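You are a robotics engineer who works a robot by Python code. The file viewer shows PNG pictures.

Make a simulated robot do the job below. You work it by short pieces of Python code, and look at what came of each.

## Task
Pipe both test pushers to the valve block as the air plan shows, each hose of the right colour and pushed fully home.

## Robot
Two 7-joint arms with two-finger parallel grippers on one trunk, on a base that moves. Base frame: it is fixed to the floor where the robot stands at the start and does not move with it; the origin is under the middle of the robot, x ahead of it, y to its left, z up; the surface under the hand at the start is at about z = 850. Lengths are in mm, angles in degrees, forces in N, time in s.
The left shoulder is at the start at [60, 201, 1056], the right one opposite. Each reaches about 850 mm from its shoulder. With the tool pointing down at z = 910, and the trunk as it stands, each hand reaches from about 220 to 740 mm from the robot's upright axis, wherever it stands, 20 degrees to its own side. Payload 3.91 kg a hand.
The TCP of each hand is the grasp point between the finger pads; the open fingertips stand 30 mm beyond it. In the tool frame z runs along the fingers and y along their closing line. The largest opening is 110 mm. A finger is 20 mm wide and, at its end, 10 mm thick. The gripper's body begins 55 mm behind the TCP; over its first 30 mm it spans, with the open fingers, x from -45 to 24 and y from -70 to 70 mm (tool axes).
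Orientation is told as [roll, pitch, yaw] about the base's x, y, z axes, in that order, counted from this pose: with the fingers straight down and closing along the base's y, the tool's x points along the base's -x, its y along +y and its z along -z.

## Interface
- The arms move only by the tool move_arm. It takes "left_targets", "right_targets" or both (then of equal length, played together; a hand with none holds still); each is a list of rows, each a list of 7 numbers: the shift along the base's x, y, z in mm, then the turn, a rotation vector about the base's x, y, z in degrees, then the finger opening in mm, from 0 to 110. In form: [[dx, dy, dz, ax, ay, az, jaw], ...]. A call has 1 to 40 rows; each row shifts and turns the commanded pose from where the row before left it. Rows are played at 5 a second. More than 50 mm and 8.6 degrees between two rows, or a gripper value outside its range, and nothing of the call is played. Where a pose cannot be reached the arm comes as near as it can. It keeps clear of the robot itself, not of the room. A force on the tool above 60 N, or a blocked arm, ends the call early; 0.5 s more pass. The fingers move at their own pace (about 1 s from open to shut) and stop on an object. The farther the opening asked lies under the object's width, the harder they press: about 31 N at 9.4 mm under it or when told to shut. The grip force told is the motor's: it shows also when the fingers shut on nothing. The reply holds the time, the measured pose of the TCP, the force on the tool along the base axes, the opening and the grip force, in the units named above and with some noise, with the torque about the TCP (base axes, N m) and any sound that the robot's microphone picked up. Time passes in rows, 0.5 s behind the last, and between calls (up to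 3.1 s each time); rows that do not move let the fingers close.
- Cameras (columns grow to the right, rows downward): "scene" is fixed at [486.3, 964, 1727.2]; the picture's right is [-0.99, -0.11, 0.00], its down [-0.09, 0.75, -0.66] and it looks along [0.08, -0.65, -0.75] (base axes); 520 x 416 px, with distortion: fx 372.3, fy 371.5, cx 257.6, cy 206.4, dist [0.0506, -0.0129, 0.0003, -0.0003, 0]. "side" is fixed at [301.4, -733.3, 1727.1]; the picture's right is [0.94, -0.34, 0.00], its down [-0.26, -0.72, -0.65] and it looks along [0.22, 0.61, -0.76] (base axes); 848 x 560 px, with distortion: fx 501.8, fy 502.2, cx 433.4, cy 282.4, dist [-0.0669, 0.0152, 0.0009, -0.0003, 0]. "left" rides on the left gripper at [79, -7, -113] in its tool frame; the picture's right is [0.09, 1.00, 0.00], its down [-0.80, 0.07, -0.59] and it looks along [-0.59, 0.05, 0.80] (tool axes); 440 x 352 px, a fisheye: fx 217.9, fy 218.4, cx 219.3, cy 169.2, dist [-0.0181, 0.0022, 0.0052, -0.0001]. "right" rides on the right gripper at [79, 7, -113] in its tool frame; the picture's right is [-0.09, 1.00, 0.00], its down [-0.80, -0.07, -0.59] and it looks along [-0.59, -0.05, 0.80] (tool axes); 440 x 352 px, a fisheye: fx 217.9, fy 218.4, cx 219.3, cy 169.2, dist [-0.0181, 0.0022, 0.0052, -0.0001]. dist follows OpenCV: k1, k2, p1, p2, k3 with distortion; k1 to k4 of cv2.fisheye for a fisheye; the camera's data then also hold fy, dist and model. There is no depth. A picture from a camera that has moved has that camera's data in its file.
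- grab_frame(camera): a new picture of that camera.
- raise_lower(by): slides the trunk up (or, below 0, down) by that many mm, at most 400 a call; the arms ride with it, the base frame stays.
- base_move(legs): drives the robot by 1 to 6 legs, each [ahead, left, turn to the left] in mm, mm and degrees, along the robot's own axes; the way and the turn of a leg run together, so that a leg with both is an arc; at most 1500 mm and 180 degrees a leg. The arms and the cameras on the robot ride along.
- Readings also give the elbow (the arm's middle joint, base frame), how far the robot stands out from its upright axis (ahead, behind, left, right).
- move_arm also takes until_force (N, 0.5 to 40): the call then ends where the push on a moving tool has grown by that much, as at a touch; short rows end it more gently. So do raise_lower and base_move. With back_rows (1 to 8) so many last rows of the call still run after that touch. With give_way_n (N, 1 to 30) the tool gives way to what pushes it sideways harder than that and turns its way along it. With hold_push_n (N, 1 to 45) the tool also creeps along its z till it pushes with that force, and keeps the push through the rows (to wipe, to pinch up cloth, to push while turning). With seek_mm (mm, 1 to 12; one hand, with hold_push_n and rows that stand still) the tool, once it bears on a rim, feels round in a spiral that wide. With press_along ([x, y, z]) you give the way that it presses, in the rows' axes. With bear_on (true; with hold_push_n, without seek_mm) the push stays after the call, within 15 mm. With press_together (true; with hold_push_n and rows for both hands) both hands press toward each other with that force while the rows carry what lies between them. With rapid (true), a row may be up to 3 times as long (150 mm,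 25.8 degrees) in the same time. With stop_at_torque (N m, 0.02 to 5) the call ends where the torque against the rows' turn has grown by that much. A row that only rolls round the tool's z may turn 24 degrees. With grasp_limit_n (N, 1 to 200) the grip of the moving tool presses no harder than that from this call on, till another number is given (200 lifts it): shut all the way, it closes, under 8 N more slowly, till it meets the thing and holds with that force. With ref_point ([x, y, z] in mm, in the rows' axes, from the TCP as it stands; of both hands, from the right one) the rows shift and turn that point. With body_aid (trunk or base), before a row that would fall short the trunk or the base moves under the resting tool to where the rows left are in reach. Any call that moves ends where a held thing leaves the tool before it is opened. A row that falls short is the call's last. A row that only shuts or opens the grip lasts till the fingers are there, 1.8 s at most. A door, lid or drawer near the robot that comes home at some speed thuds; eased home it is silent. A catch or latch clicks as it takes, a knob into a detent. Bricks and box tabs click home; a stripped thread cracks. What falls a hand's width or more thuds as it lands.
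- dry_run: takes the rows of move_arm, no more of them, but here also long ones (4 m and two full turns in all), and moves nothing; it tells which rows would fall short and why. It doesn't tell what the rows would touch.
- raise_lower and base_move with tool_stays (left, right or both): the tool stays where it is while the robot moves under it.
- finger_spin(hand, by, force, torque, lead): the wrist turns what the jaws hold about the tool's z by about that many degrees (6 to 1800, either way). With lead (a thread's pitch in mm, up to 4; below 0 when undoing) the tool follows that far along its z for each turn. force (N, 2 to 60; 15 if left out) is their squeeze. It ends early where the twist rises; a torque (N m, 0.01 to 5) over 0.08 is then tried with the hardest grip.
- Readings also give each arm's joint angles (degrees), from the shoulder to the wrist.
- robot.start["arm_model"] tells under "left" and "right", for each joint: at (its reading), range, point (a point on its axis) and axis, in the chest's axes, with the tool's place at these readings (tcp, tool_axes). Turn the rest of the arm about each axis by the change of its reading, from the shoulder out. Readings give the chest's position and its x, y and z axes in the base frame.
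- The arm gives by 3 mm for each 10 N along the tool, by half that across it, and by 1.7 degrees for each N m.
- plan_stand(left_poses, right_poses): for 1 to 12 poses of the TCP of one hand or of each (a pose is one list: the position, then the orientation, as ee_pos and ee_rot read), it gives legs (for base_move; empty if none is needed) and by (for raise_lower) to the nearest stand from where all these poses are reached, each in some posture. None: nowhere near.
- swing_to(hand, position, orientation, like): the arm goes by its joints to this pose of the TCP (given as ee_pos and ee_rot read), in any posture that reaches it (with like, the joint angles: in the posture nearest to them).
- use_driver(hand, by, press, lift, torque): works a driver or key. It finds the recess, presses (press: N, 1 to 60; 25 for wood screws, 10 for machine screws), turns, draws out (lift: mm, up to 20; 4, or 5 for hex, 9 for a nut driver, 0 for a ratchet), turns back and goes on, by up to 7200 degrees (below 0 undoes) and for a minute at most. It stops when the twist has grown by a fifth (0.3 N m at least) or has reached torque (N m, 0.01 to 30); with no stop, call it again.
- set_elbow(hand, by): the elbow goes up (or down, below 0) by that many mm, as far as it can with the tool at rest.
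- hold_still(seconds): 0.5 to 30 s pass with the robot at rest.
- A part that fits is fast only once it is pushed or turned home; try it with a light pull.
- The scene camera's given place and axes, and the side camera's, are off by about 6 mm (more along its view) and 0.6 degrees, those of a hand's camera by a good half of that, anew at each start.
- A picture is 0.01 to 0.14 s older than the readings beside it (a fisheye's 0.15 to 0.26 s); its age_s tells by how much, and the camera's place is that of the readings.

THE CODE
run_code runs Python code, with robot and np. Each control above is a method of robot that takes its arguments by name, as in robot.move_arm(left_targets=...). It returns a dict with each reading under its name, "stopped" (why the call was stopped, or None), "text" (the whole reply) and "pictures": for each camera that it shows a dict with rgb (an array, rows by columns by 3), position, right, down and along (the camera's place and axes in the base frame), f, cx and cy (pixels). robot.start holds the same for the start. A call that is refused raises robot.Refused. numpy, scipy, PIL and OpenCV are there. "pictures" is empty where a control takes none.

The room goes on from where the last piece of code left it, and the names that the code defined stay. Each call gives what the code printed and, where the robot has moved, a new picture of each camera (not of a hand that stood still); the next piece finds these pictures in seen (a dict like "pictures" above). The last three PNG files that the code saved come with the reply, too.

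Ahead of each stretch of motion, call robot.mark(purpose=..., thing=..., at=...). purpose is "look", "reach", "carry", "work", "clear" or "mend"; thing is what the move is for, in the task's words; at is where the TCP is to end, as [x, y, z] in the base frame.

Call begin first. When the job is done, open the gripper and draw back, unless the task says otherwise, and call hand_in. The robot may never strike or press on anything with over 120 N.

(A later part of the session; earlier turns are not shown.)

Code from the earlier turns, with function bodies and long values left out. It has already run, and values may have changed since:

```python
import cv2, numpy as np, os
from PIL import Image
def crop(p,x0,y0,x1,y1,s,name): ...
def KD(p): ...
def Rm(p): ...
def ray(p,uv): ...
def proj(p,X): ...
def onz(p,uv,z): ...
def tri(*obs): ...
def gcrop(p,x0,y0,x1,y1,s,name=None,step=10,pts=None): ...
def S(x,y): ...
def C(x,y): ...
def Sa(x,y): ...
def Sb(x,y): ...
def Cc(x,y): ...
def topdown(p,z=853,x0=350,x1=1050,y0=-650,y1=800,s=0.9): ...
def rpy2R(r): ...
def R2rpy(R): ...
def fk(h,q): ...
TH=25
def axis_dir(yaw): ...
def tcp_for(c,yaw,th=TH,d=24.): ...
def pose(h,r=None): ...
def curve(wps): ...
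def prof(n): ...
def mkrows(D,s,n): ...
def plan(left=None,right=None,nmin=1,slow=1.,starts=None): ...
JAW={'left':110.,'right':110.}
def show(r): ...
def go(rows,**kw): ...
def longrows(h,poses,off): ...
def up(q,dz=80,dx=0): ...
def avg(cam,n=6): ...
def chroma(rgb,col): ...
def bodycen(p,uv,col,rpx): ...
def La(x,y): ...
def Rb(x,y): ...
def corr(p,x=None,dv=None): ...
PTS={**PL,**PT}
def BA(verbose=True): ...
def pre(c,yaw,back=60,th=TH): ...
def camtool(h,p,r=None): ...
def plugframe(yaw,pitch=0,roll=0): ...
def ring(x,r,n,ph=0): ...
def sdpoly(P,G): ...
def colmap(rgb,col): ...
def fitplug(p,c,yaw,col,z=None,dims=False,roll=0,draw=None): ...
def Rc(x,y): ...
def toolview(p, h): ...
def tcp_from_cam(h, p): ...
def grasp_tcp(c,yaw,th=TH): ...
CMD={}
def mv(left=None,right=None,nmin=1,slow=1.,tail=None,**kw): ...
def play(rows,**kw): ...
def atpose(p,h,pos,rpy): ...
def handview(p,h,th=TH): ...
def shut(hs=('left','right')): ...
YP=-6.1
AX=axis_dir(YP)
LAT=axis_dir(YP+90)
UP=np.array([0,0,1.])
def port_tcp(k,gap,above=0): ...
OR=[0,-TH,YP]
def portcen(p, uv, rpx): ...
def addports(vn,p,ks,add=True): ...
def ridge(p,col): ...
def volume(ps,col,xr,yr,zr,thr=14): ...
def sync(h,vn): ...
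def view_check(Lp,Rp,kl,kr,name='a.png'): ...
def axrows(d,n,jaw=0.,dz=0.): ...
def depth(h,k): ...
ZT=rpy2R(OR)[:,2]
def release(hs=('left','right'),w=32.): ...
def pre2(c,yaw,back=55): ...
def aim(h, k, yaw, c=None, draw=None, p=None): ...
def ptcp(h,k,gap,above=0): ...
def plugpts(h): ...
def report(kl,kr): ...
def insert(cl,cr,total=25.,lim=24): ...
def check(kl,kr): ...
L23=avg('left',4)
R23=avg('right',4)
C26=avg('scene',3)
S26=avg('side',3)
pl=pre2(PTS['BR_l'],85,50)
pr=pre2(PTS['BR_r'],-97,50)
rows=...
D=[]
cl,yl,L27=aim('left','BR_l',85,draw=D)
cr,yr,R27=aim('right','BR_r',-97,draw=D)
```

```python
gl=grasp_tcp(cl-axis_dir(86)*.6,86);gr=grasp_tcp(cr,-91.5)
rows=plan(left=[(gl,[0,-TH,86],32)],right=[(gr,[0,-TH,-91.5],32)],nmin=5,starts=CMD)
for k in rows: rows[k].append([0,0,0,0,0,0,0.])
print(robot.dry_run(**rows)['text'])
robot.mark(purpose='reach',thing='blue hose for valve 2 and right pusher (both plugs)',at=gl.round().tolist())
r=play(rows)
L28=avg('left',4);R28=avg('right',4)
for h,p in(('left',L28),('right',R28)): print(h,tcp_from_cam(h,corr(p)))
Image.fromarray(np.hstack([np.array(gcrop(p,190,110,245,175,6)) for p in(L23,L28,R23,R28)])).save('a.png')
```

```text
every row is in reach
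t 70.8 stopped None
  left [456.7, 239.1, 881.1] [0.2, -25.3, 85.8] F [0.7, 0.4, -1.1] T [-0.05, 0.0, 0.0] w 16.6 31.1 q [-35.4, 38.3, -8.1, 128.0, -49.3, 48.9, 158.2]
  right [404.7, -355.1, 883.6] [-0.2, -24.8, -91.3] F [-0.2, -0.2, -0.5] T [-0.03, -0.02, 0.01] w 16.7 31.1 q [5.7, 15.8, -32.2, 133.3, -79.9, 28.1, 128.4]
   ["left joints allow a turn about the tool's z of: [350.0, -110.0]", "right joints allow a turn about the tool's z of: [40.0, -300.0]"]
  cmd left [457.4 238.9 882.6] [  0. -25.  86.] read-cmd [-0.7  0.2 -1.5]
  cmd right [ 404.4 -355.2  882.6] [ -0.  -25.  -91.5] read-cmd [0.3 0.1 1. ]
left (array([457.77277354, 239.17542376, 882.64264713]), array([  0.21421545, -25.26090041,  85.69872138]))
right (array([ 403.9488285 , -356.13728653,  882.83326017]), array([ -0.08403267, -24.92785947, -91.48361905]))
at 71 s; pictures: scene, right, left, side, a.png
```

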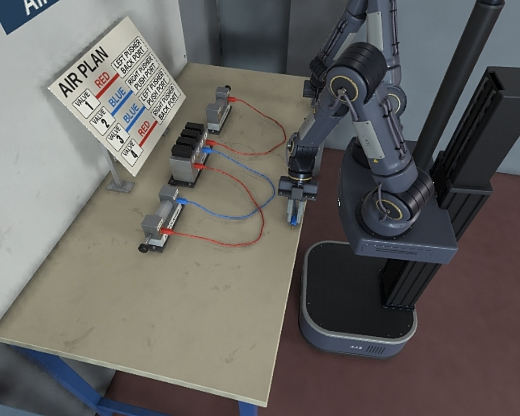

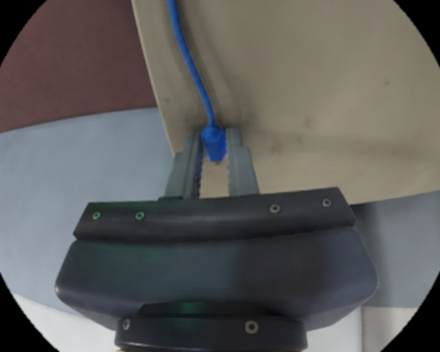

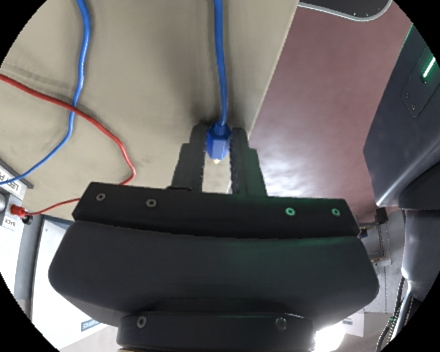

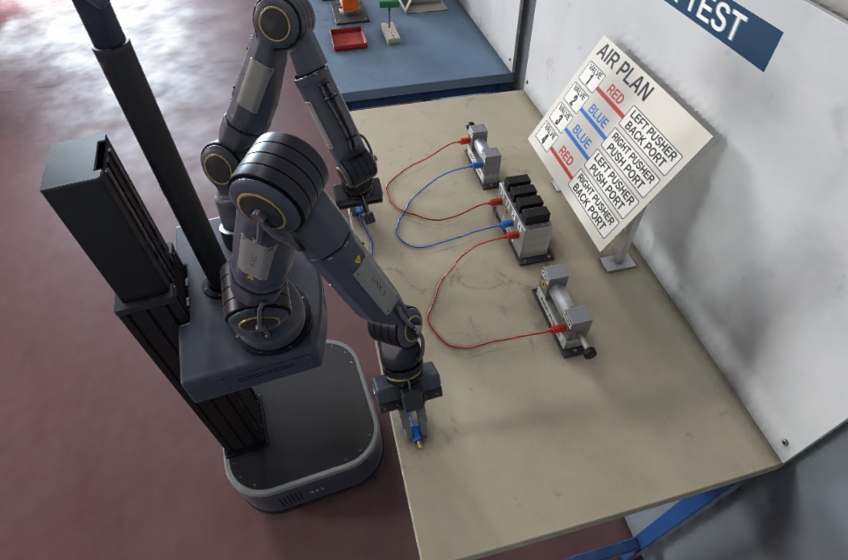

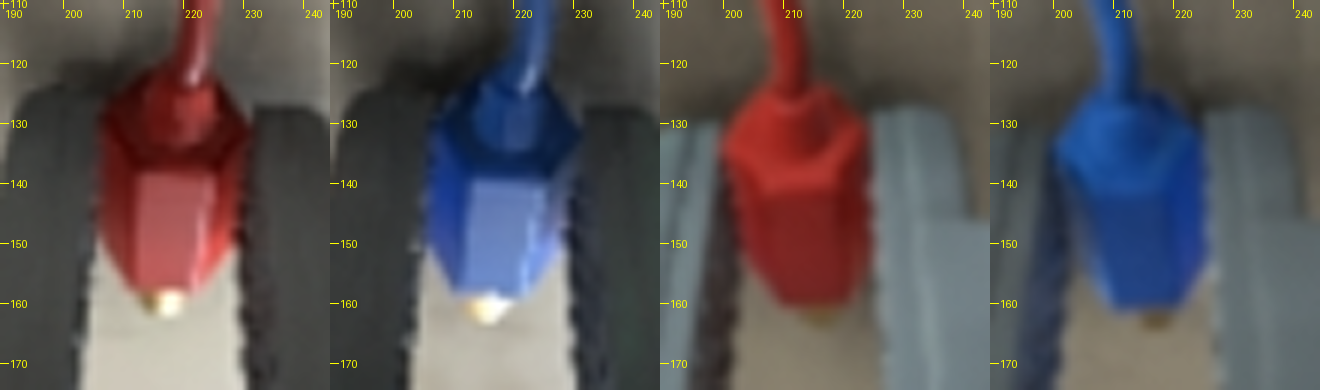

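```python
DR={'left':26.2,'right':26.7};TP={'left':42.,'right':42.8}
for h,p in(('left',L28),('right',R28)): CMD[h]=((pose(h)[0]+CMD[h][0]+tcp_from_cam(h,corr(p))[0])/3,CMD[h][1])
JAW.update(left=0.,right=0.)
rows=plan(left=[(CMD['left'][0]+[24,-4,55],[0,-TH,83],0),(np.array([615,190,995.]),[0,-TH,56],0),(ptcp('left','V2',28,28)+[0,7,0],[0,-TH,1],0),(ptcp('left','V2',5)+LAT*.6,OR,0)],
          right=[(CMD['right'][0]+[24,3,55],[0,-TH,-89],0),(np.array([575,-305,995.]),[0,-TH,-64],0),(ptcp('right','Rin',28,28)+[0,-8,0],[0,-TH,-13],0),(ptcp('right','Rin',5)+LAT*.4,OR,0)],slow=1.25,starts=CMD)
A=np.cumsum(np.array(rows['left_targets'])[:,:3],0)+CMD['left'][0];B=np.cumsum(np.array(rows['right_targets'])[:,:3],0)+CMD['right'][0]
print(len(A),robot.dry_run(**rows)['text'],np.linalg.norm(CMD['left'][0]-CMD['right'][0]).round(),np.linalg.norm(A-B,axis=1).round());print(A[-5:].round())
robot.mark(purpose='carry',thing='blue hose to valve 2 and right pusher push port',at=ptcp('left','V2',5).round().tolist())
r=play(rows);report('V2','Rin')
L29,R29=check('V2','Rin')
```

```text
18 every row is in reach 597.0 [596. 592. 581. 565. 546. 525. 501. 475. 446. 414. 381. 349. 318. 290. 266. 248. 239. 235.]
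[[691.  99. 977.]
 [702.  87. 971.]
 [717.  78. 963.]
 [731.  72. 946.]
 [738.  70. 937.]]
t 75.0 stopped None
  left [737.6, 70.5, 936.9] [-0.4, -24.9, -6.1] F [-0.2, 0.9, -0.8] T [0.03, 0.0, 0.0] w 16.1 30.9 q [-17.5, 54.0, 14.2, 79.4, -56.4, 44.4, 54.6]
  right [710.4, -161.3, 937.4] [0.0, -25.4, -6.1] F [0.0, -0.1, 0.3] T [-0.02, -0.01, 0.0] w 16.5 30.8 q [4.2, 33.3, 3.0, 97.4, -46.8, 29.8, 36.8]
   ["left joints allow a turn about the tool's z of: [230.0, -190.0]", "right joints allow a turn about the tool's z of: [220.0, -220.0]"]
  cmd left [737.7  70.1 936.7] [  0.  -25.   -6.1] read-cmd [-0.1  0.4  0.2]
  cmd right [ 711.8 -163.6  937.2] [ -0.  -25.   -6.1] read-cmd [-1.4  2.3  0.2]
   left V2 depth -5.1 lat 1.0 dz 0.2 F ax/lat/z -0.3 0.9 -0.8
   right Rin depth -6.7 lat 2.5 dz 0.2 F ax/lat/z 0.0 -0.1 0.3
left [737.   68.9 937.1]
right [ 711.  -162.8  936.9]
at 75 s; pictures: scene, right, left, side, a.png
```

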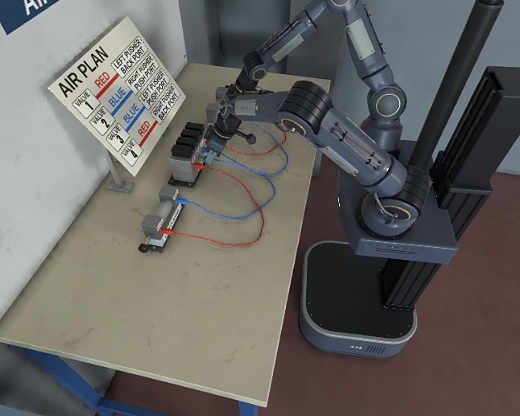

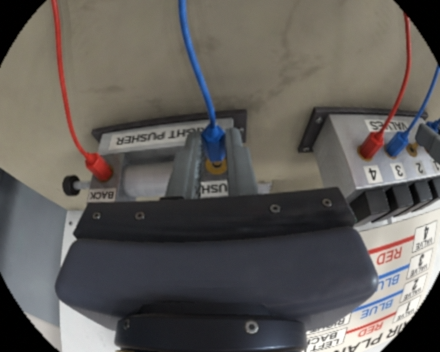

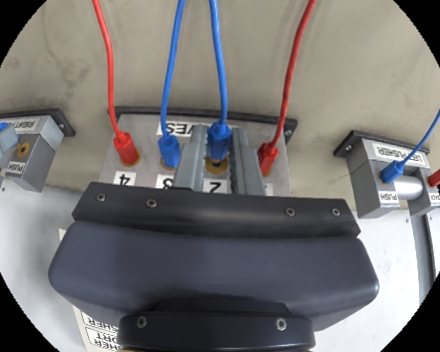

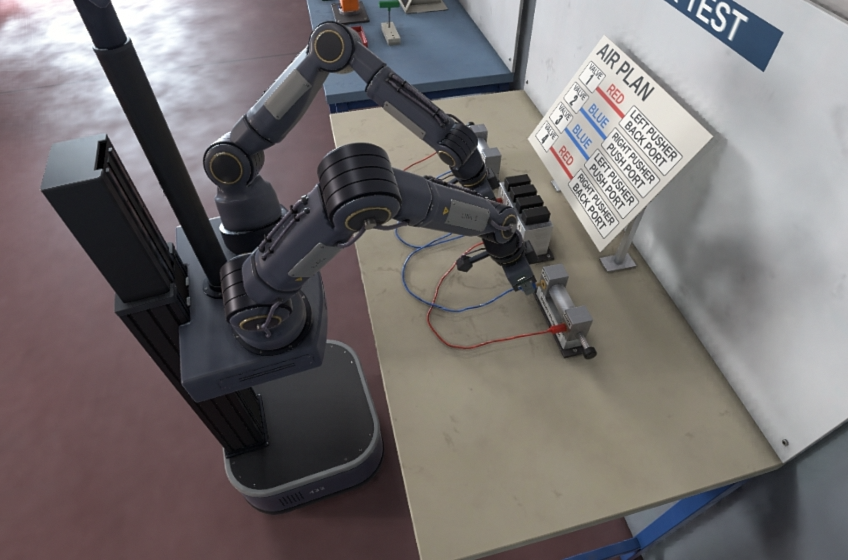

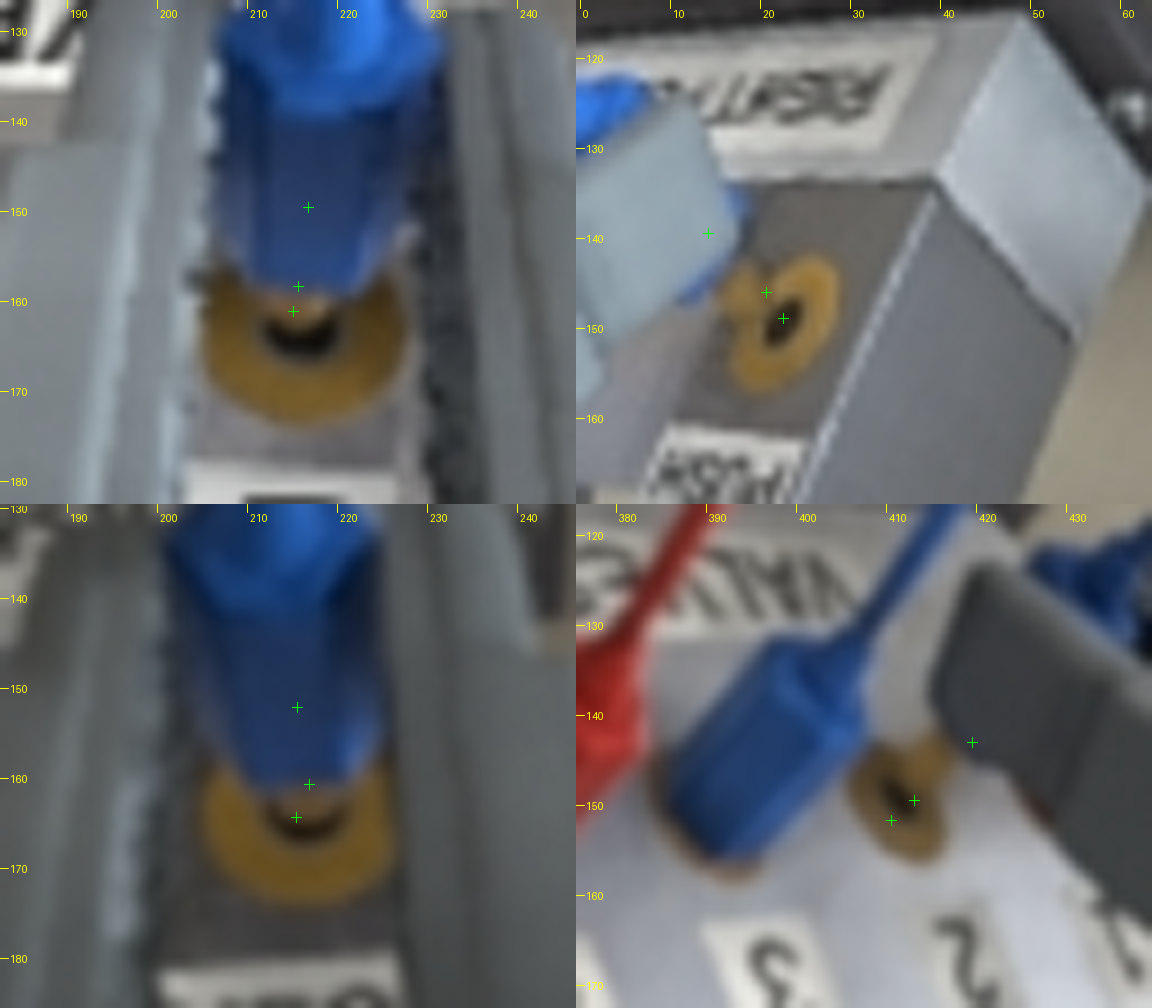

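```python
robot.mark(purpose='work',thing='blue hose plugs into valve 2 and right pusher push port',at=ptcp('left','V2',-14).round().tolist())
r=insert((0.7,0.4),(-0.5,0.0),total=26);report('V2','Rin')
L30,R30=check('V2','Rin')
```

```text
t 77.1 stopped None
  left [758.0, 68.2, 935.9] [0.0, -24.5, -6.1] F [-12.9, 4.3, 2.0] T [0.1, 0.21, 0.08] w 16.1 31.2 q [-16.9, 57.4, 14.9, 72.7, -54.7, 47.2, 50.4]
  right [732.2, -164.7, 937.0] [-0.1, -24.4, -6.1] F [-14.5, 1.1, 1.5] T [-0.02, 0.25, 0.01] w 16.5 31.2 q [5.5, 36.8, 4.6, 91.2, -44.5, 33.1, 33.3]
   ["left joints allow a turn about the tool's z of: [230.0, -180.0]", "right joints allow a turn about the tool's z of: [220.0, -220.0]", 'heard: snap, snap']
  cmd left [763.2  67.6 936.9] [  0.  -25.   -6.1] read-cmd [-5.2  0.6 -1. ]
  cmd right [ 736.5 -165.3  936.7] [  0.  -25.   -6.1] read-cmd [-4.3  0.6  0.3]
   left V2 depth 15.4 lat 0.9 dz -0.8 F ax/lat/z -13.3 2.9 2.0
   right Rin depth 15.4 lat 1.5 dz -0.2 F ax/lat/z -14.5 -0.4 1.5
left [757.2  67.5 936.9]
right [ 731.6 -164.5  937.6]
at 77 s; pictures: scene, right, left, side, a.png
```

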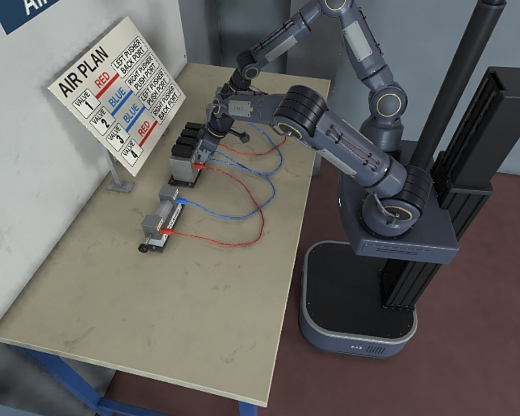

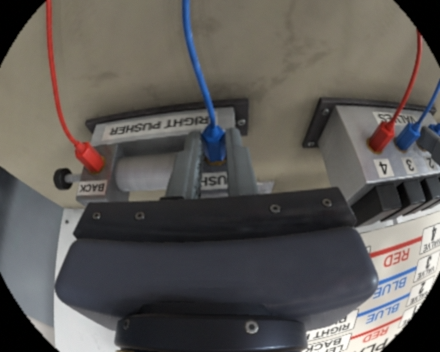

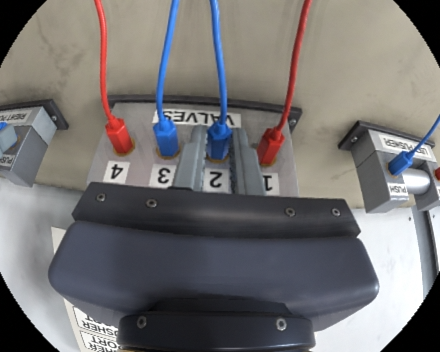

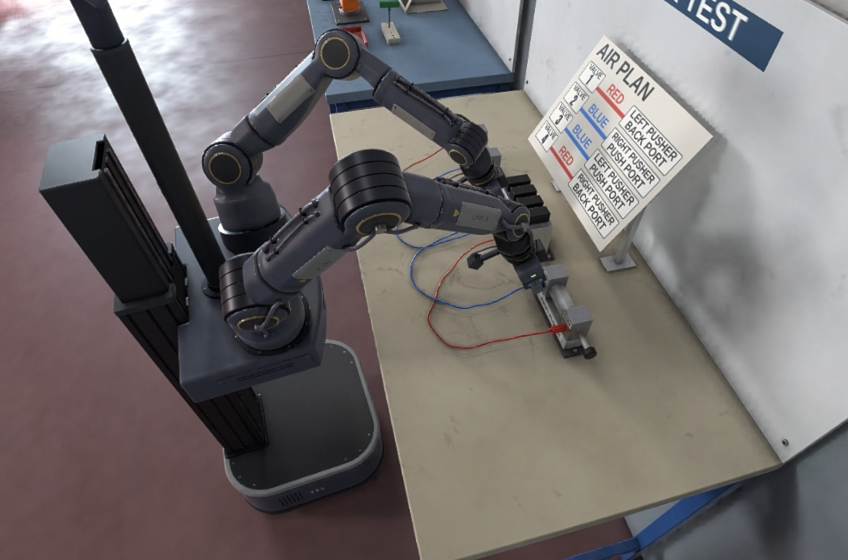

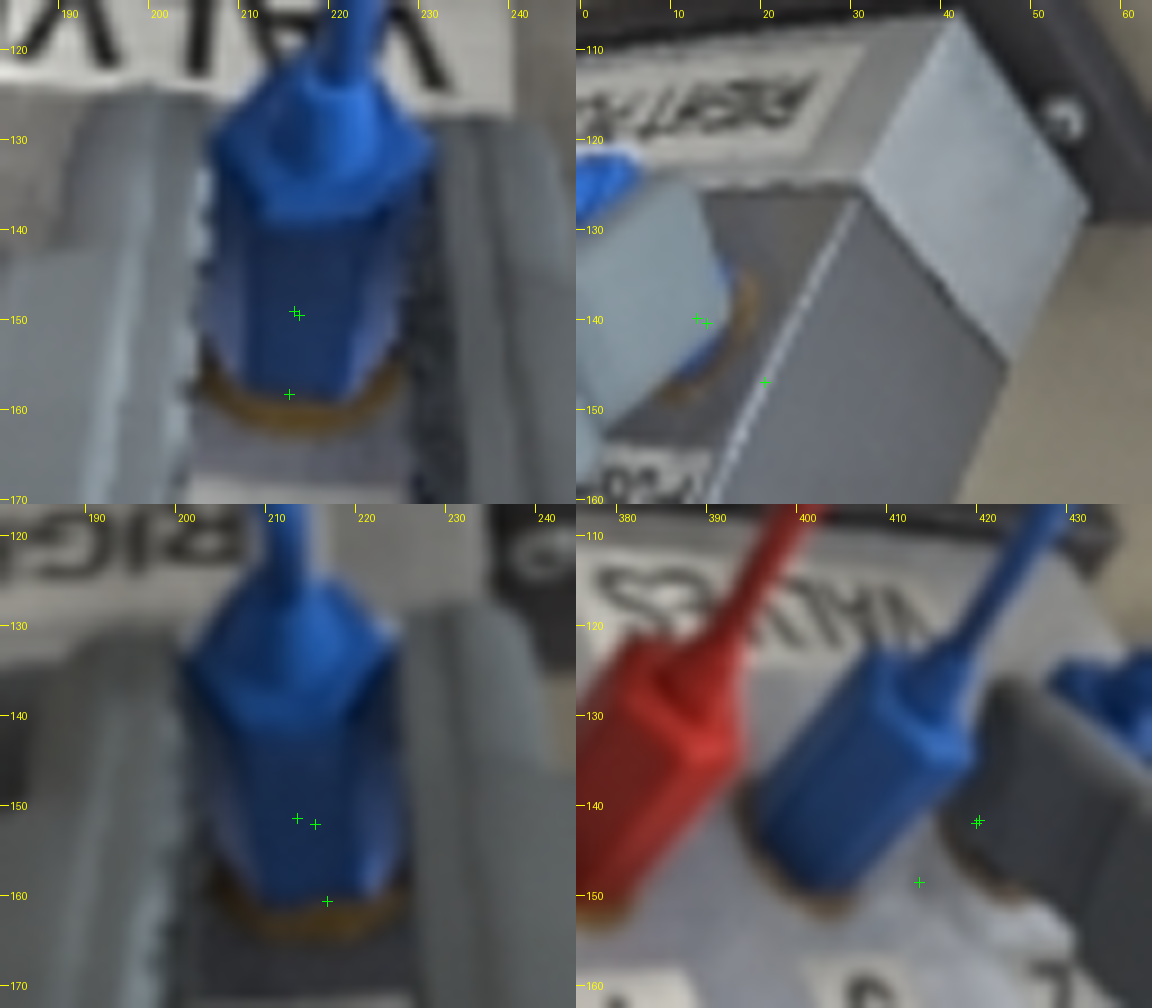

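```python
robot.mark(purpose='work',thing='light pull on the blue hose plugs',at=ptcp('left','V2',-14).round().tolist())
r=play({'left_targets':axrows(-10.5,4,dz=.5),'right_targets':axrows(-10.5,4,dz=.5)});report('V2','Rin')
L31,R31=check('V2','Rin')
```

```text
t 78.0 stopped None
  left [757.6, 68.4, 935.4] [-0.2, -25.3, -6.0] F [4.7, -0.2, -0.3] T [-0.05, -0.09, 0.03] w 16.1 31.0 q [-17.2, 56.2, 14.2, 75.0, -55.7, 45.4, 52.0]
  right [730.7, -164.9, 936.4] [0.0, -25.4, -6.1] F [5.8, -0.1, 0.4] T [0.02, -0.07, 0.0] w 16.5 30.9 q [4.9, 35.6, 3.7, 93.3, -45.6, 31.0, 34.7]
   ["left joints allow a turn about the tool's z of: [230.0, -190.0]", "right joints allow a turn about the tool's z of: [220.0, -220.0]"]
  cmd left [747.2  69.  936.9] [  0.  -25.   -6.1] read-cmd [10.4 -0.6 -1.5]
  cmd right [ 721.4 -163.5  937.8] [  0.  -25.   -6.1] read-cmd [ 9.3 -1.4 -1.4]
   left V2 depth 15.0 lat 1.0 dz -1.3 F ax/lat/z 4.7 0.3 -0.3
   right Rin depth 13.9 lat 1.1 dz -0.8 F ax/lat/z 5.8 0.5 0.4
left [756.8  67.6 936.1]
right [ 730.3 -165.1  936.3]
at 78 s; pictures: scene, side, a.png
```

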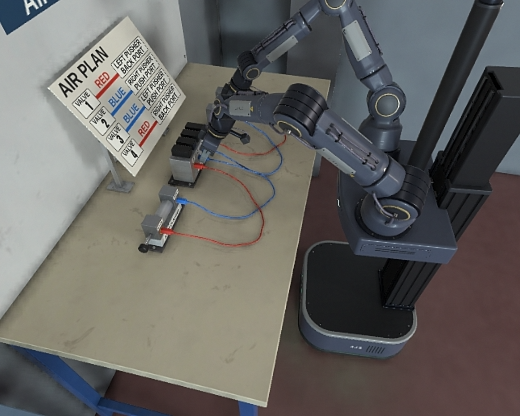

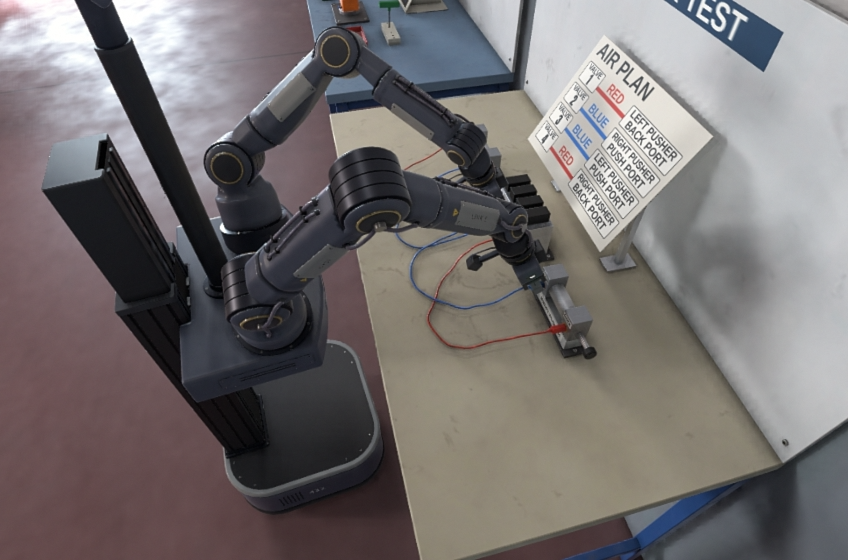

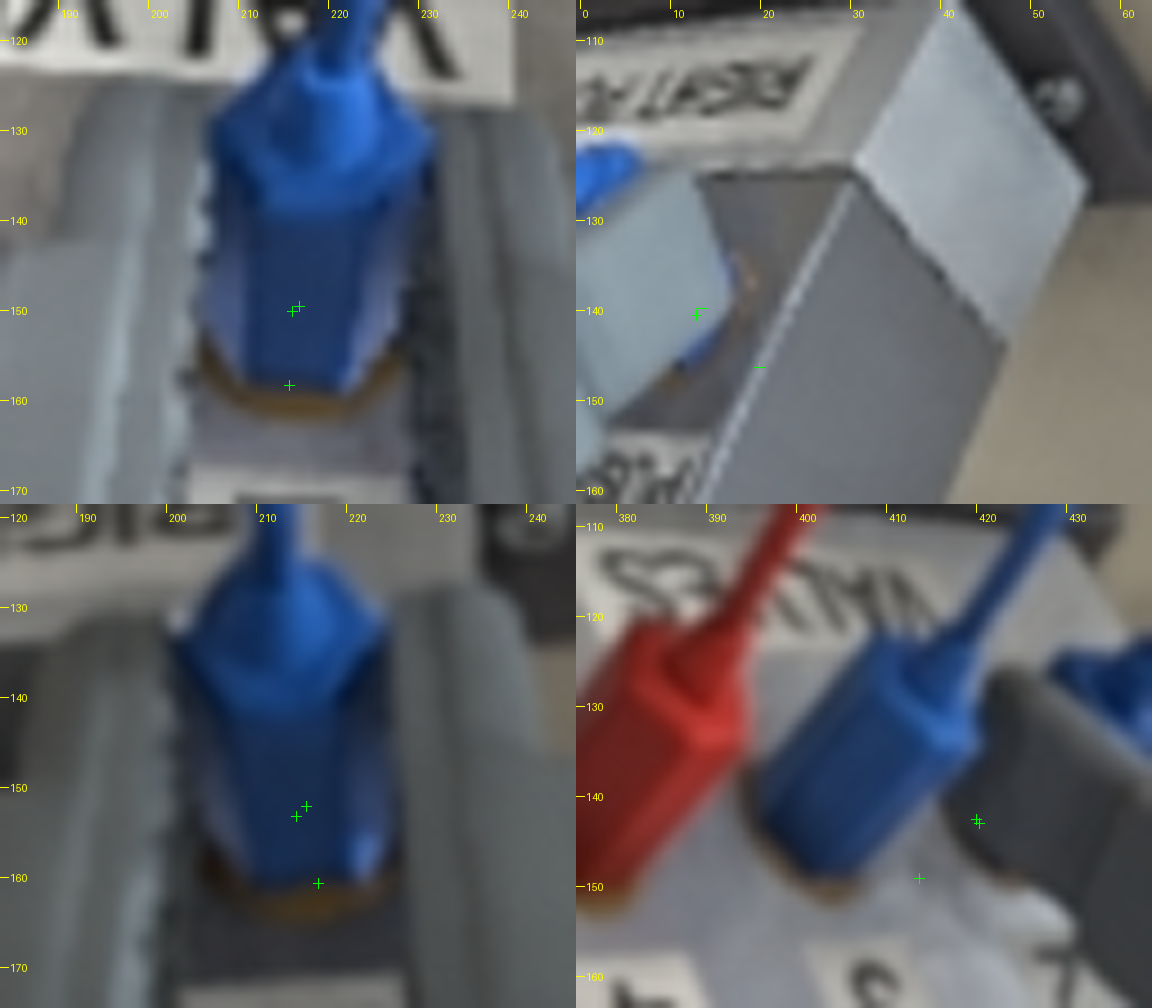

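```python
el=np.array([640,190,1080.]);er=np.array([615,-190,1080.])
robot.mark(purpose='clear',thing='blue hose plugs; hands clear of the finished piping',at=el.tolist())
r=release(w=27.)
rows=plan(left=[(CMD['left'][0]-ZT*42-AX*3,OR,27),(el,[0,-18,YP],80)],right=[(CMD['right'][0]-ZT*42-AX*3,OR,27),(er,[0,-18,YP],80)],starts=CMD)
print(robot.dry_run(**rows)['text'])
r=play(rows)
Lf=avg('left',4);Rf=avg('right',4);Sf=avg('side',4);Cf=avg('scene',4)
def rot(I): return np.array(I)[::-1,::-1]
Image.fromarray(np.vstack([rot(cv2.resize(p['rgb'][10:200,30:410],None,fx=3.2,fy=3.2,interpolation=cv2.INTER_CUBIC)) for p in(Lf,Rf)])).save('a.png')
gcrop(Cf,125,75,305,260,6,'b.png',step=20)
gcrop(Sf,375,110,615,370,4.5,'c.png',step=20)
```

```text
t 79.4 stopped None
  left [755.7, 69.9, 936.8] [-0.1, -25.3, -6.2] F [-0.4, -0.4, -0.7] T [-0.04, -0.02, 0.02] w 26.4 0.0 q [-17.3, 56.1, 14.2, 75.1, -55.6, 45.4, 52.0]
  right [729.4, -165.1, 936.5] [0.1, -25.4, -6.1] F [0.1, 0.1, -1.1] T [-0.01, -0.01, 0.0] w 26.4 0.1 q [5.1, 35.6, 3.8, 93.3, -45.4, 31.0, 34.5]
   ["left joints allow a turn about the tool's z of: [230.0, -190.0]", "right joints allow a turn about the tool's z of: [220.0, -220.0]"]
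  cmd left [757.2  68.  935.7] [  0.  -25.   -6.1] read-cmd [-1.5  1.9  1.1]
  cmd right [ 730.5 -165.   936.4] [  0.  -25.   -6.1] read-cmd [-1.1 -0.1  0.1]
every row is in reach
t 81.3 stopped None
  left [636.1, 189.9, 1080.4] [-0.1, -18.2, -6.4] F [-0.2, 0.0, -0.3] T [-0.01, 0.0, -0.02] w 79.7 0.1 q [-7.7, 23.1, 21.3, 94.5, -37.5, 60.1, 35.3]
  right [611.5, -188.2, 1080.0] [0.1, -18.1, -6.0] F [-0.6, 0.1, 0.1] T [0.03, -0.01, 0.01] w 80.4 0.1 q [7.6, 9.0, 10.3, 100.3, -28.4, 55.8, 18.1]
   ["left joints allow a turn about the tool's z of: [220.0, -150.0]", "right joints allow a turn about the tool's z of: [160.0, -190.0]"]
  cmd left [ 640.  190. 1080.] [  0.  -18.   -6.1] read-cmd [-3.9 -0.1  0.4]
  cmd right [ 615. -190. 1080.] [  0.  -18.   -6.1] read-cmd [-3.5  1.8  0. ]
at 81 s; pictures: scene, right, left, side, a.png, b.png, c.png
```

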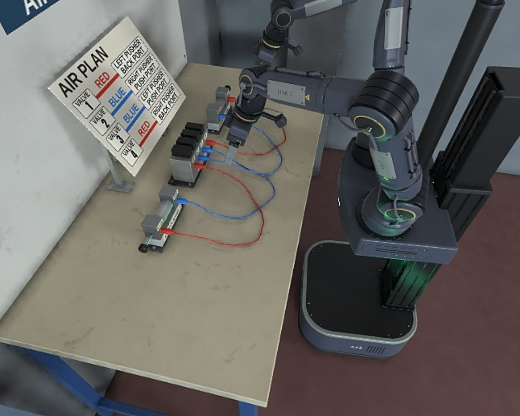

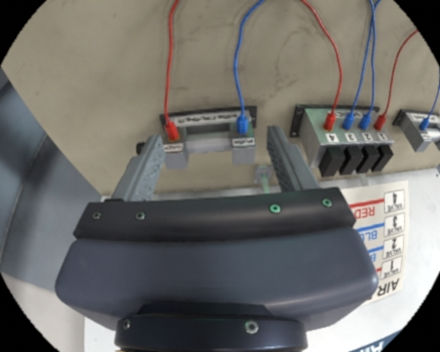

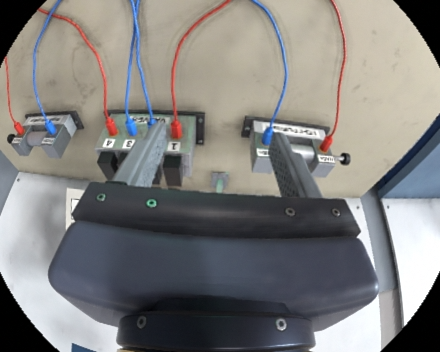

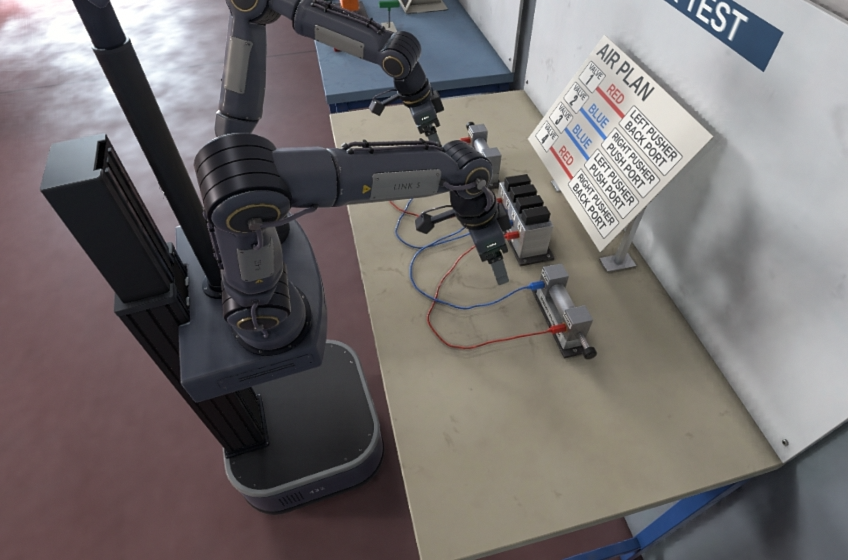

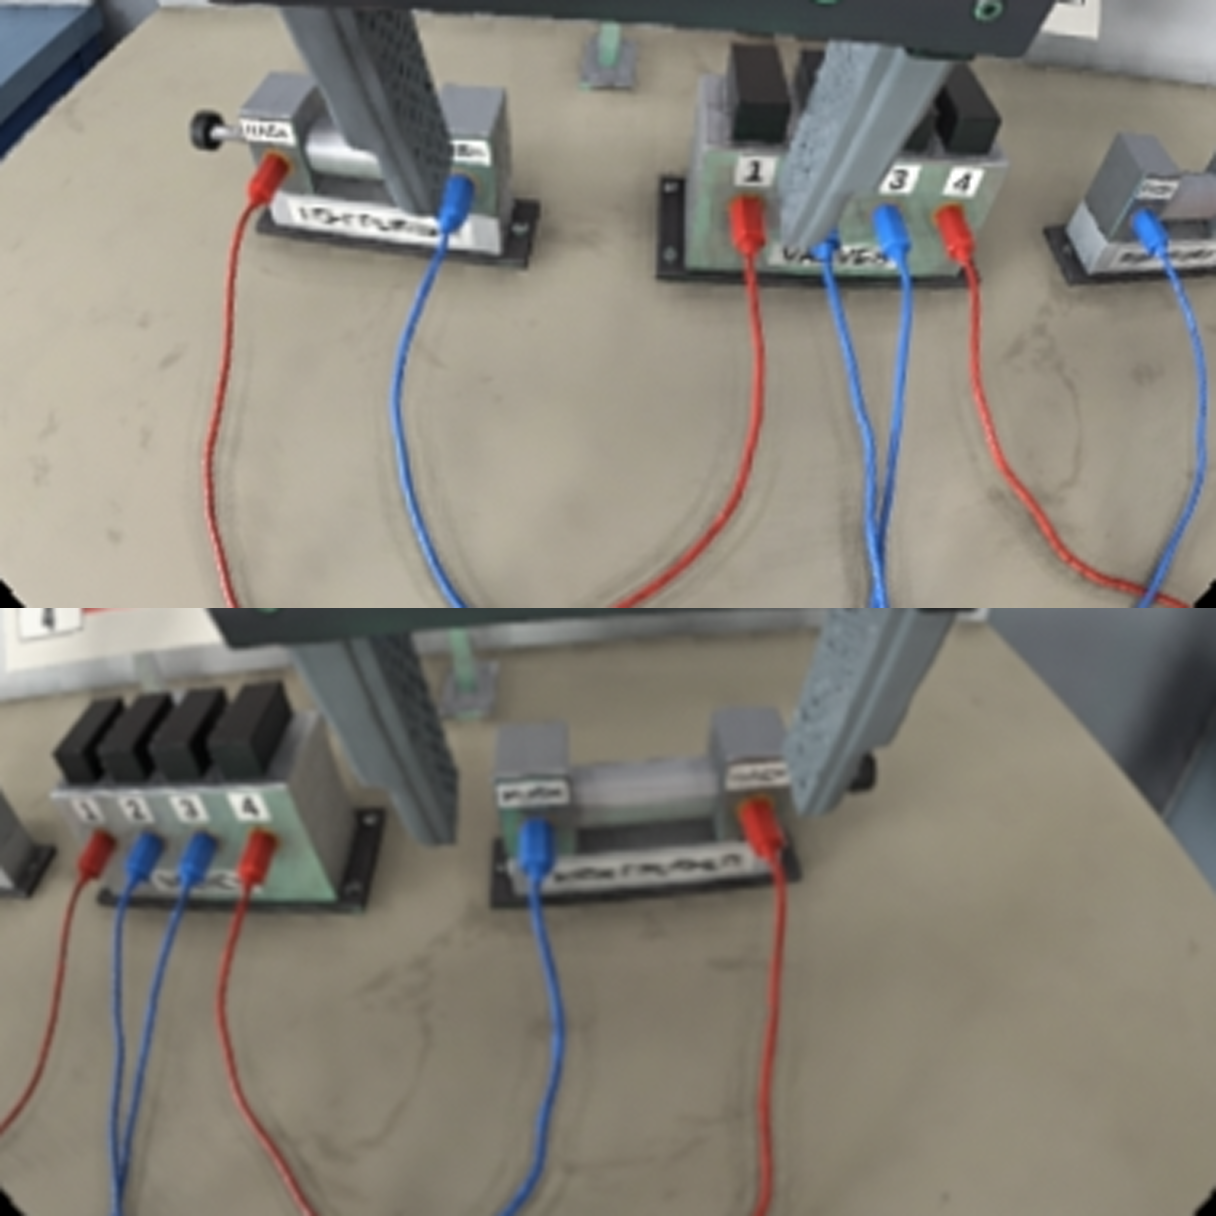

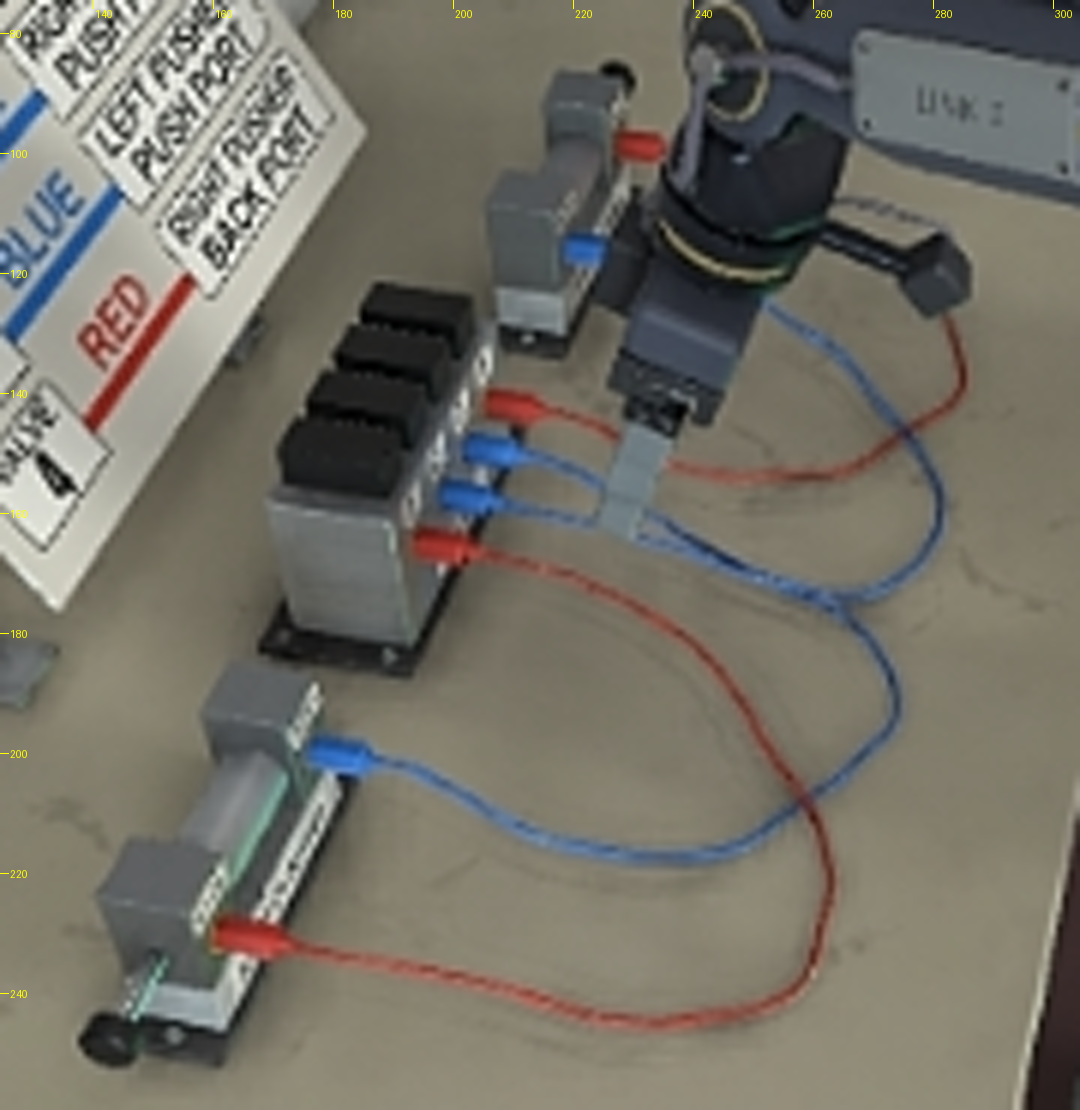

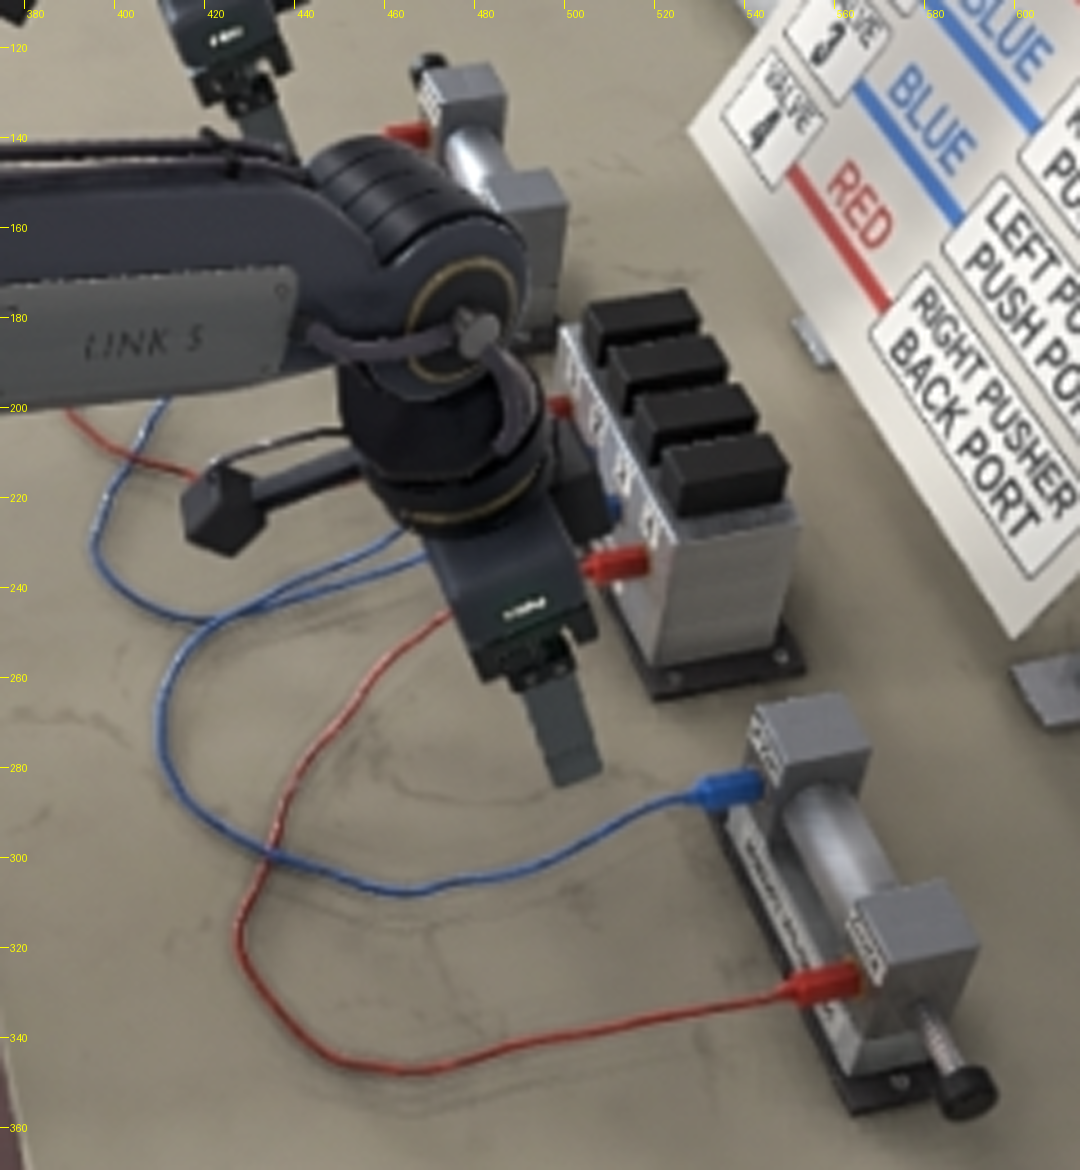

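Request:
hand_in()

```text
Handed in.
```

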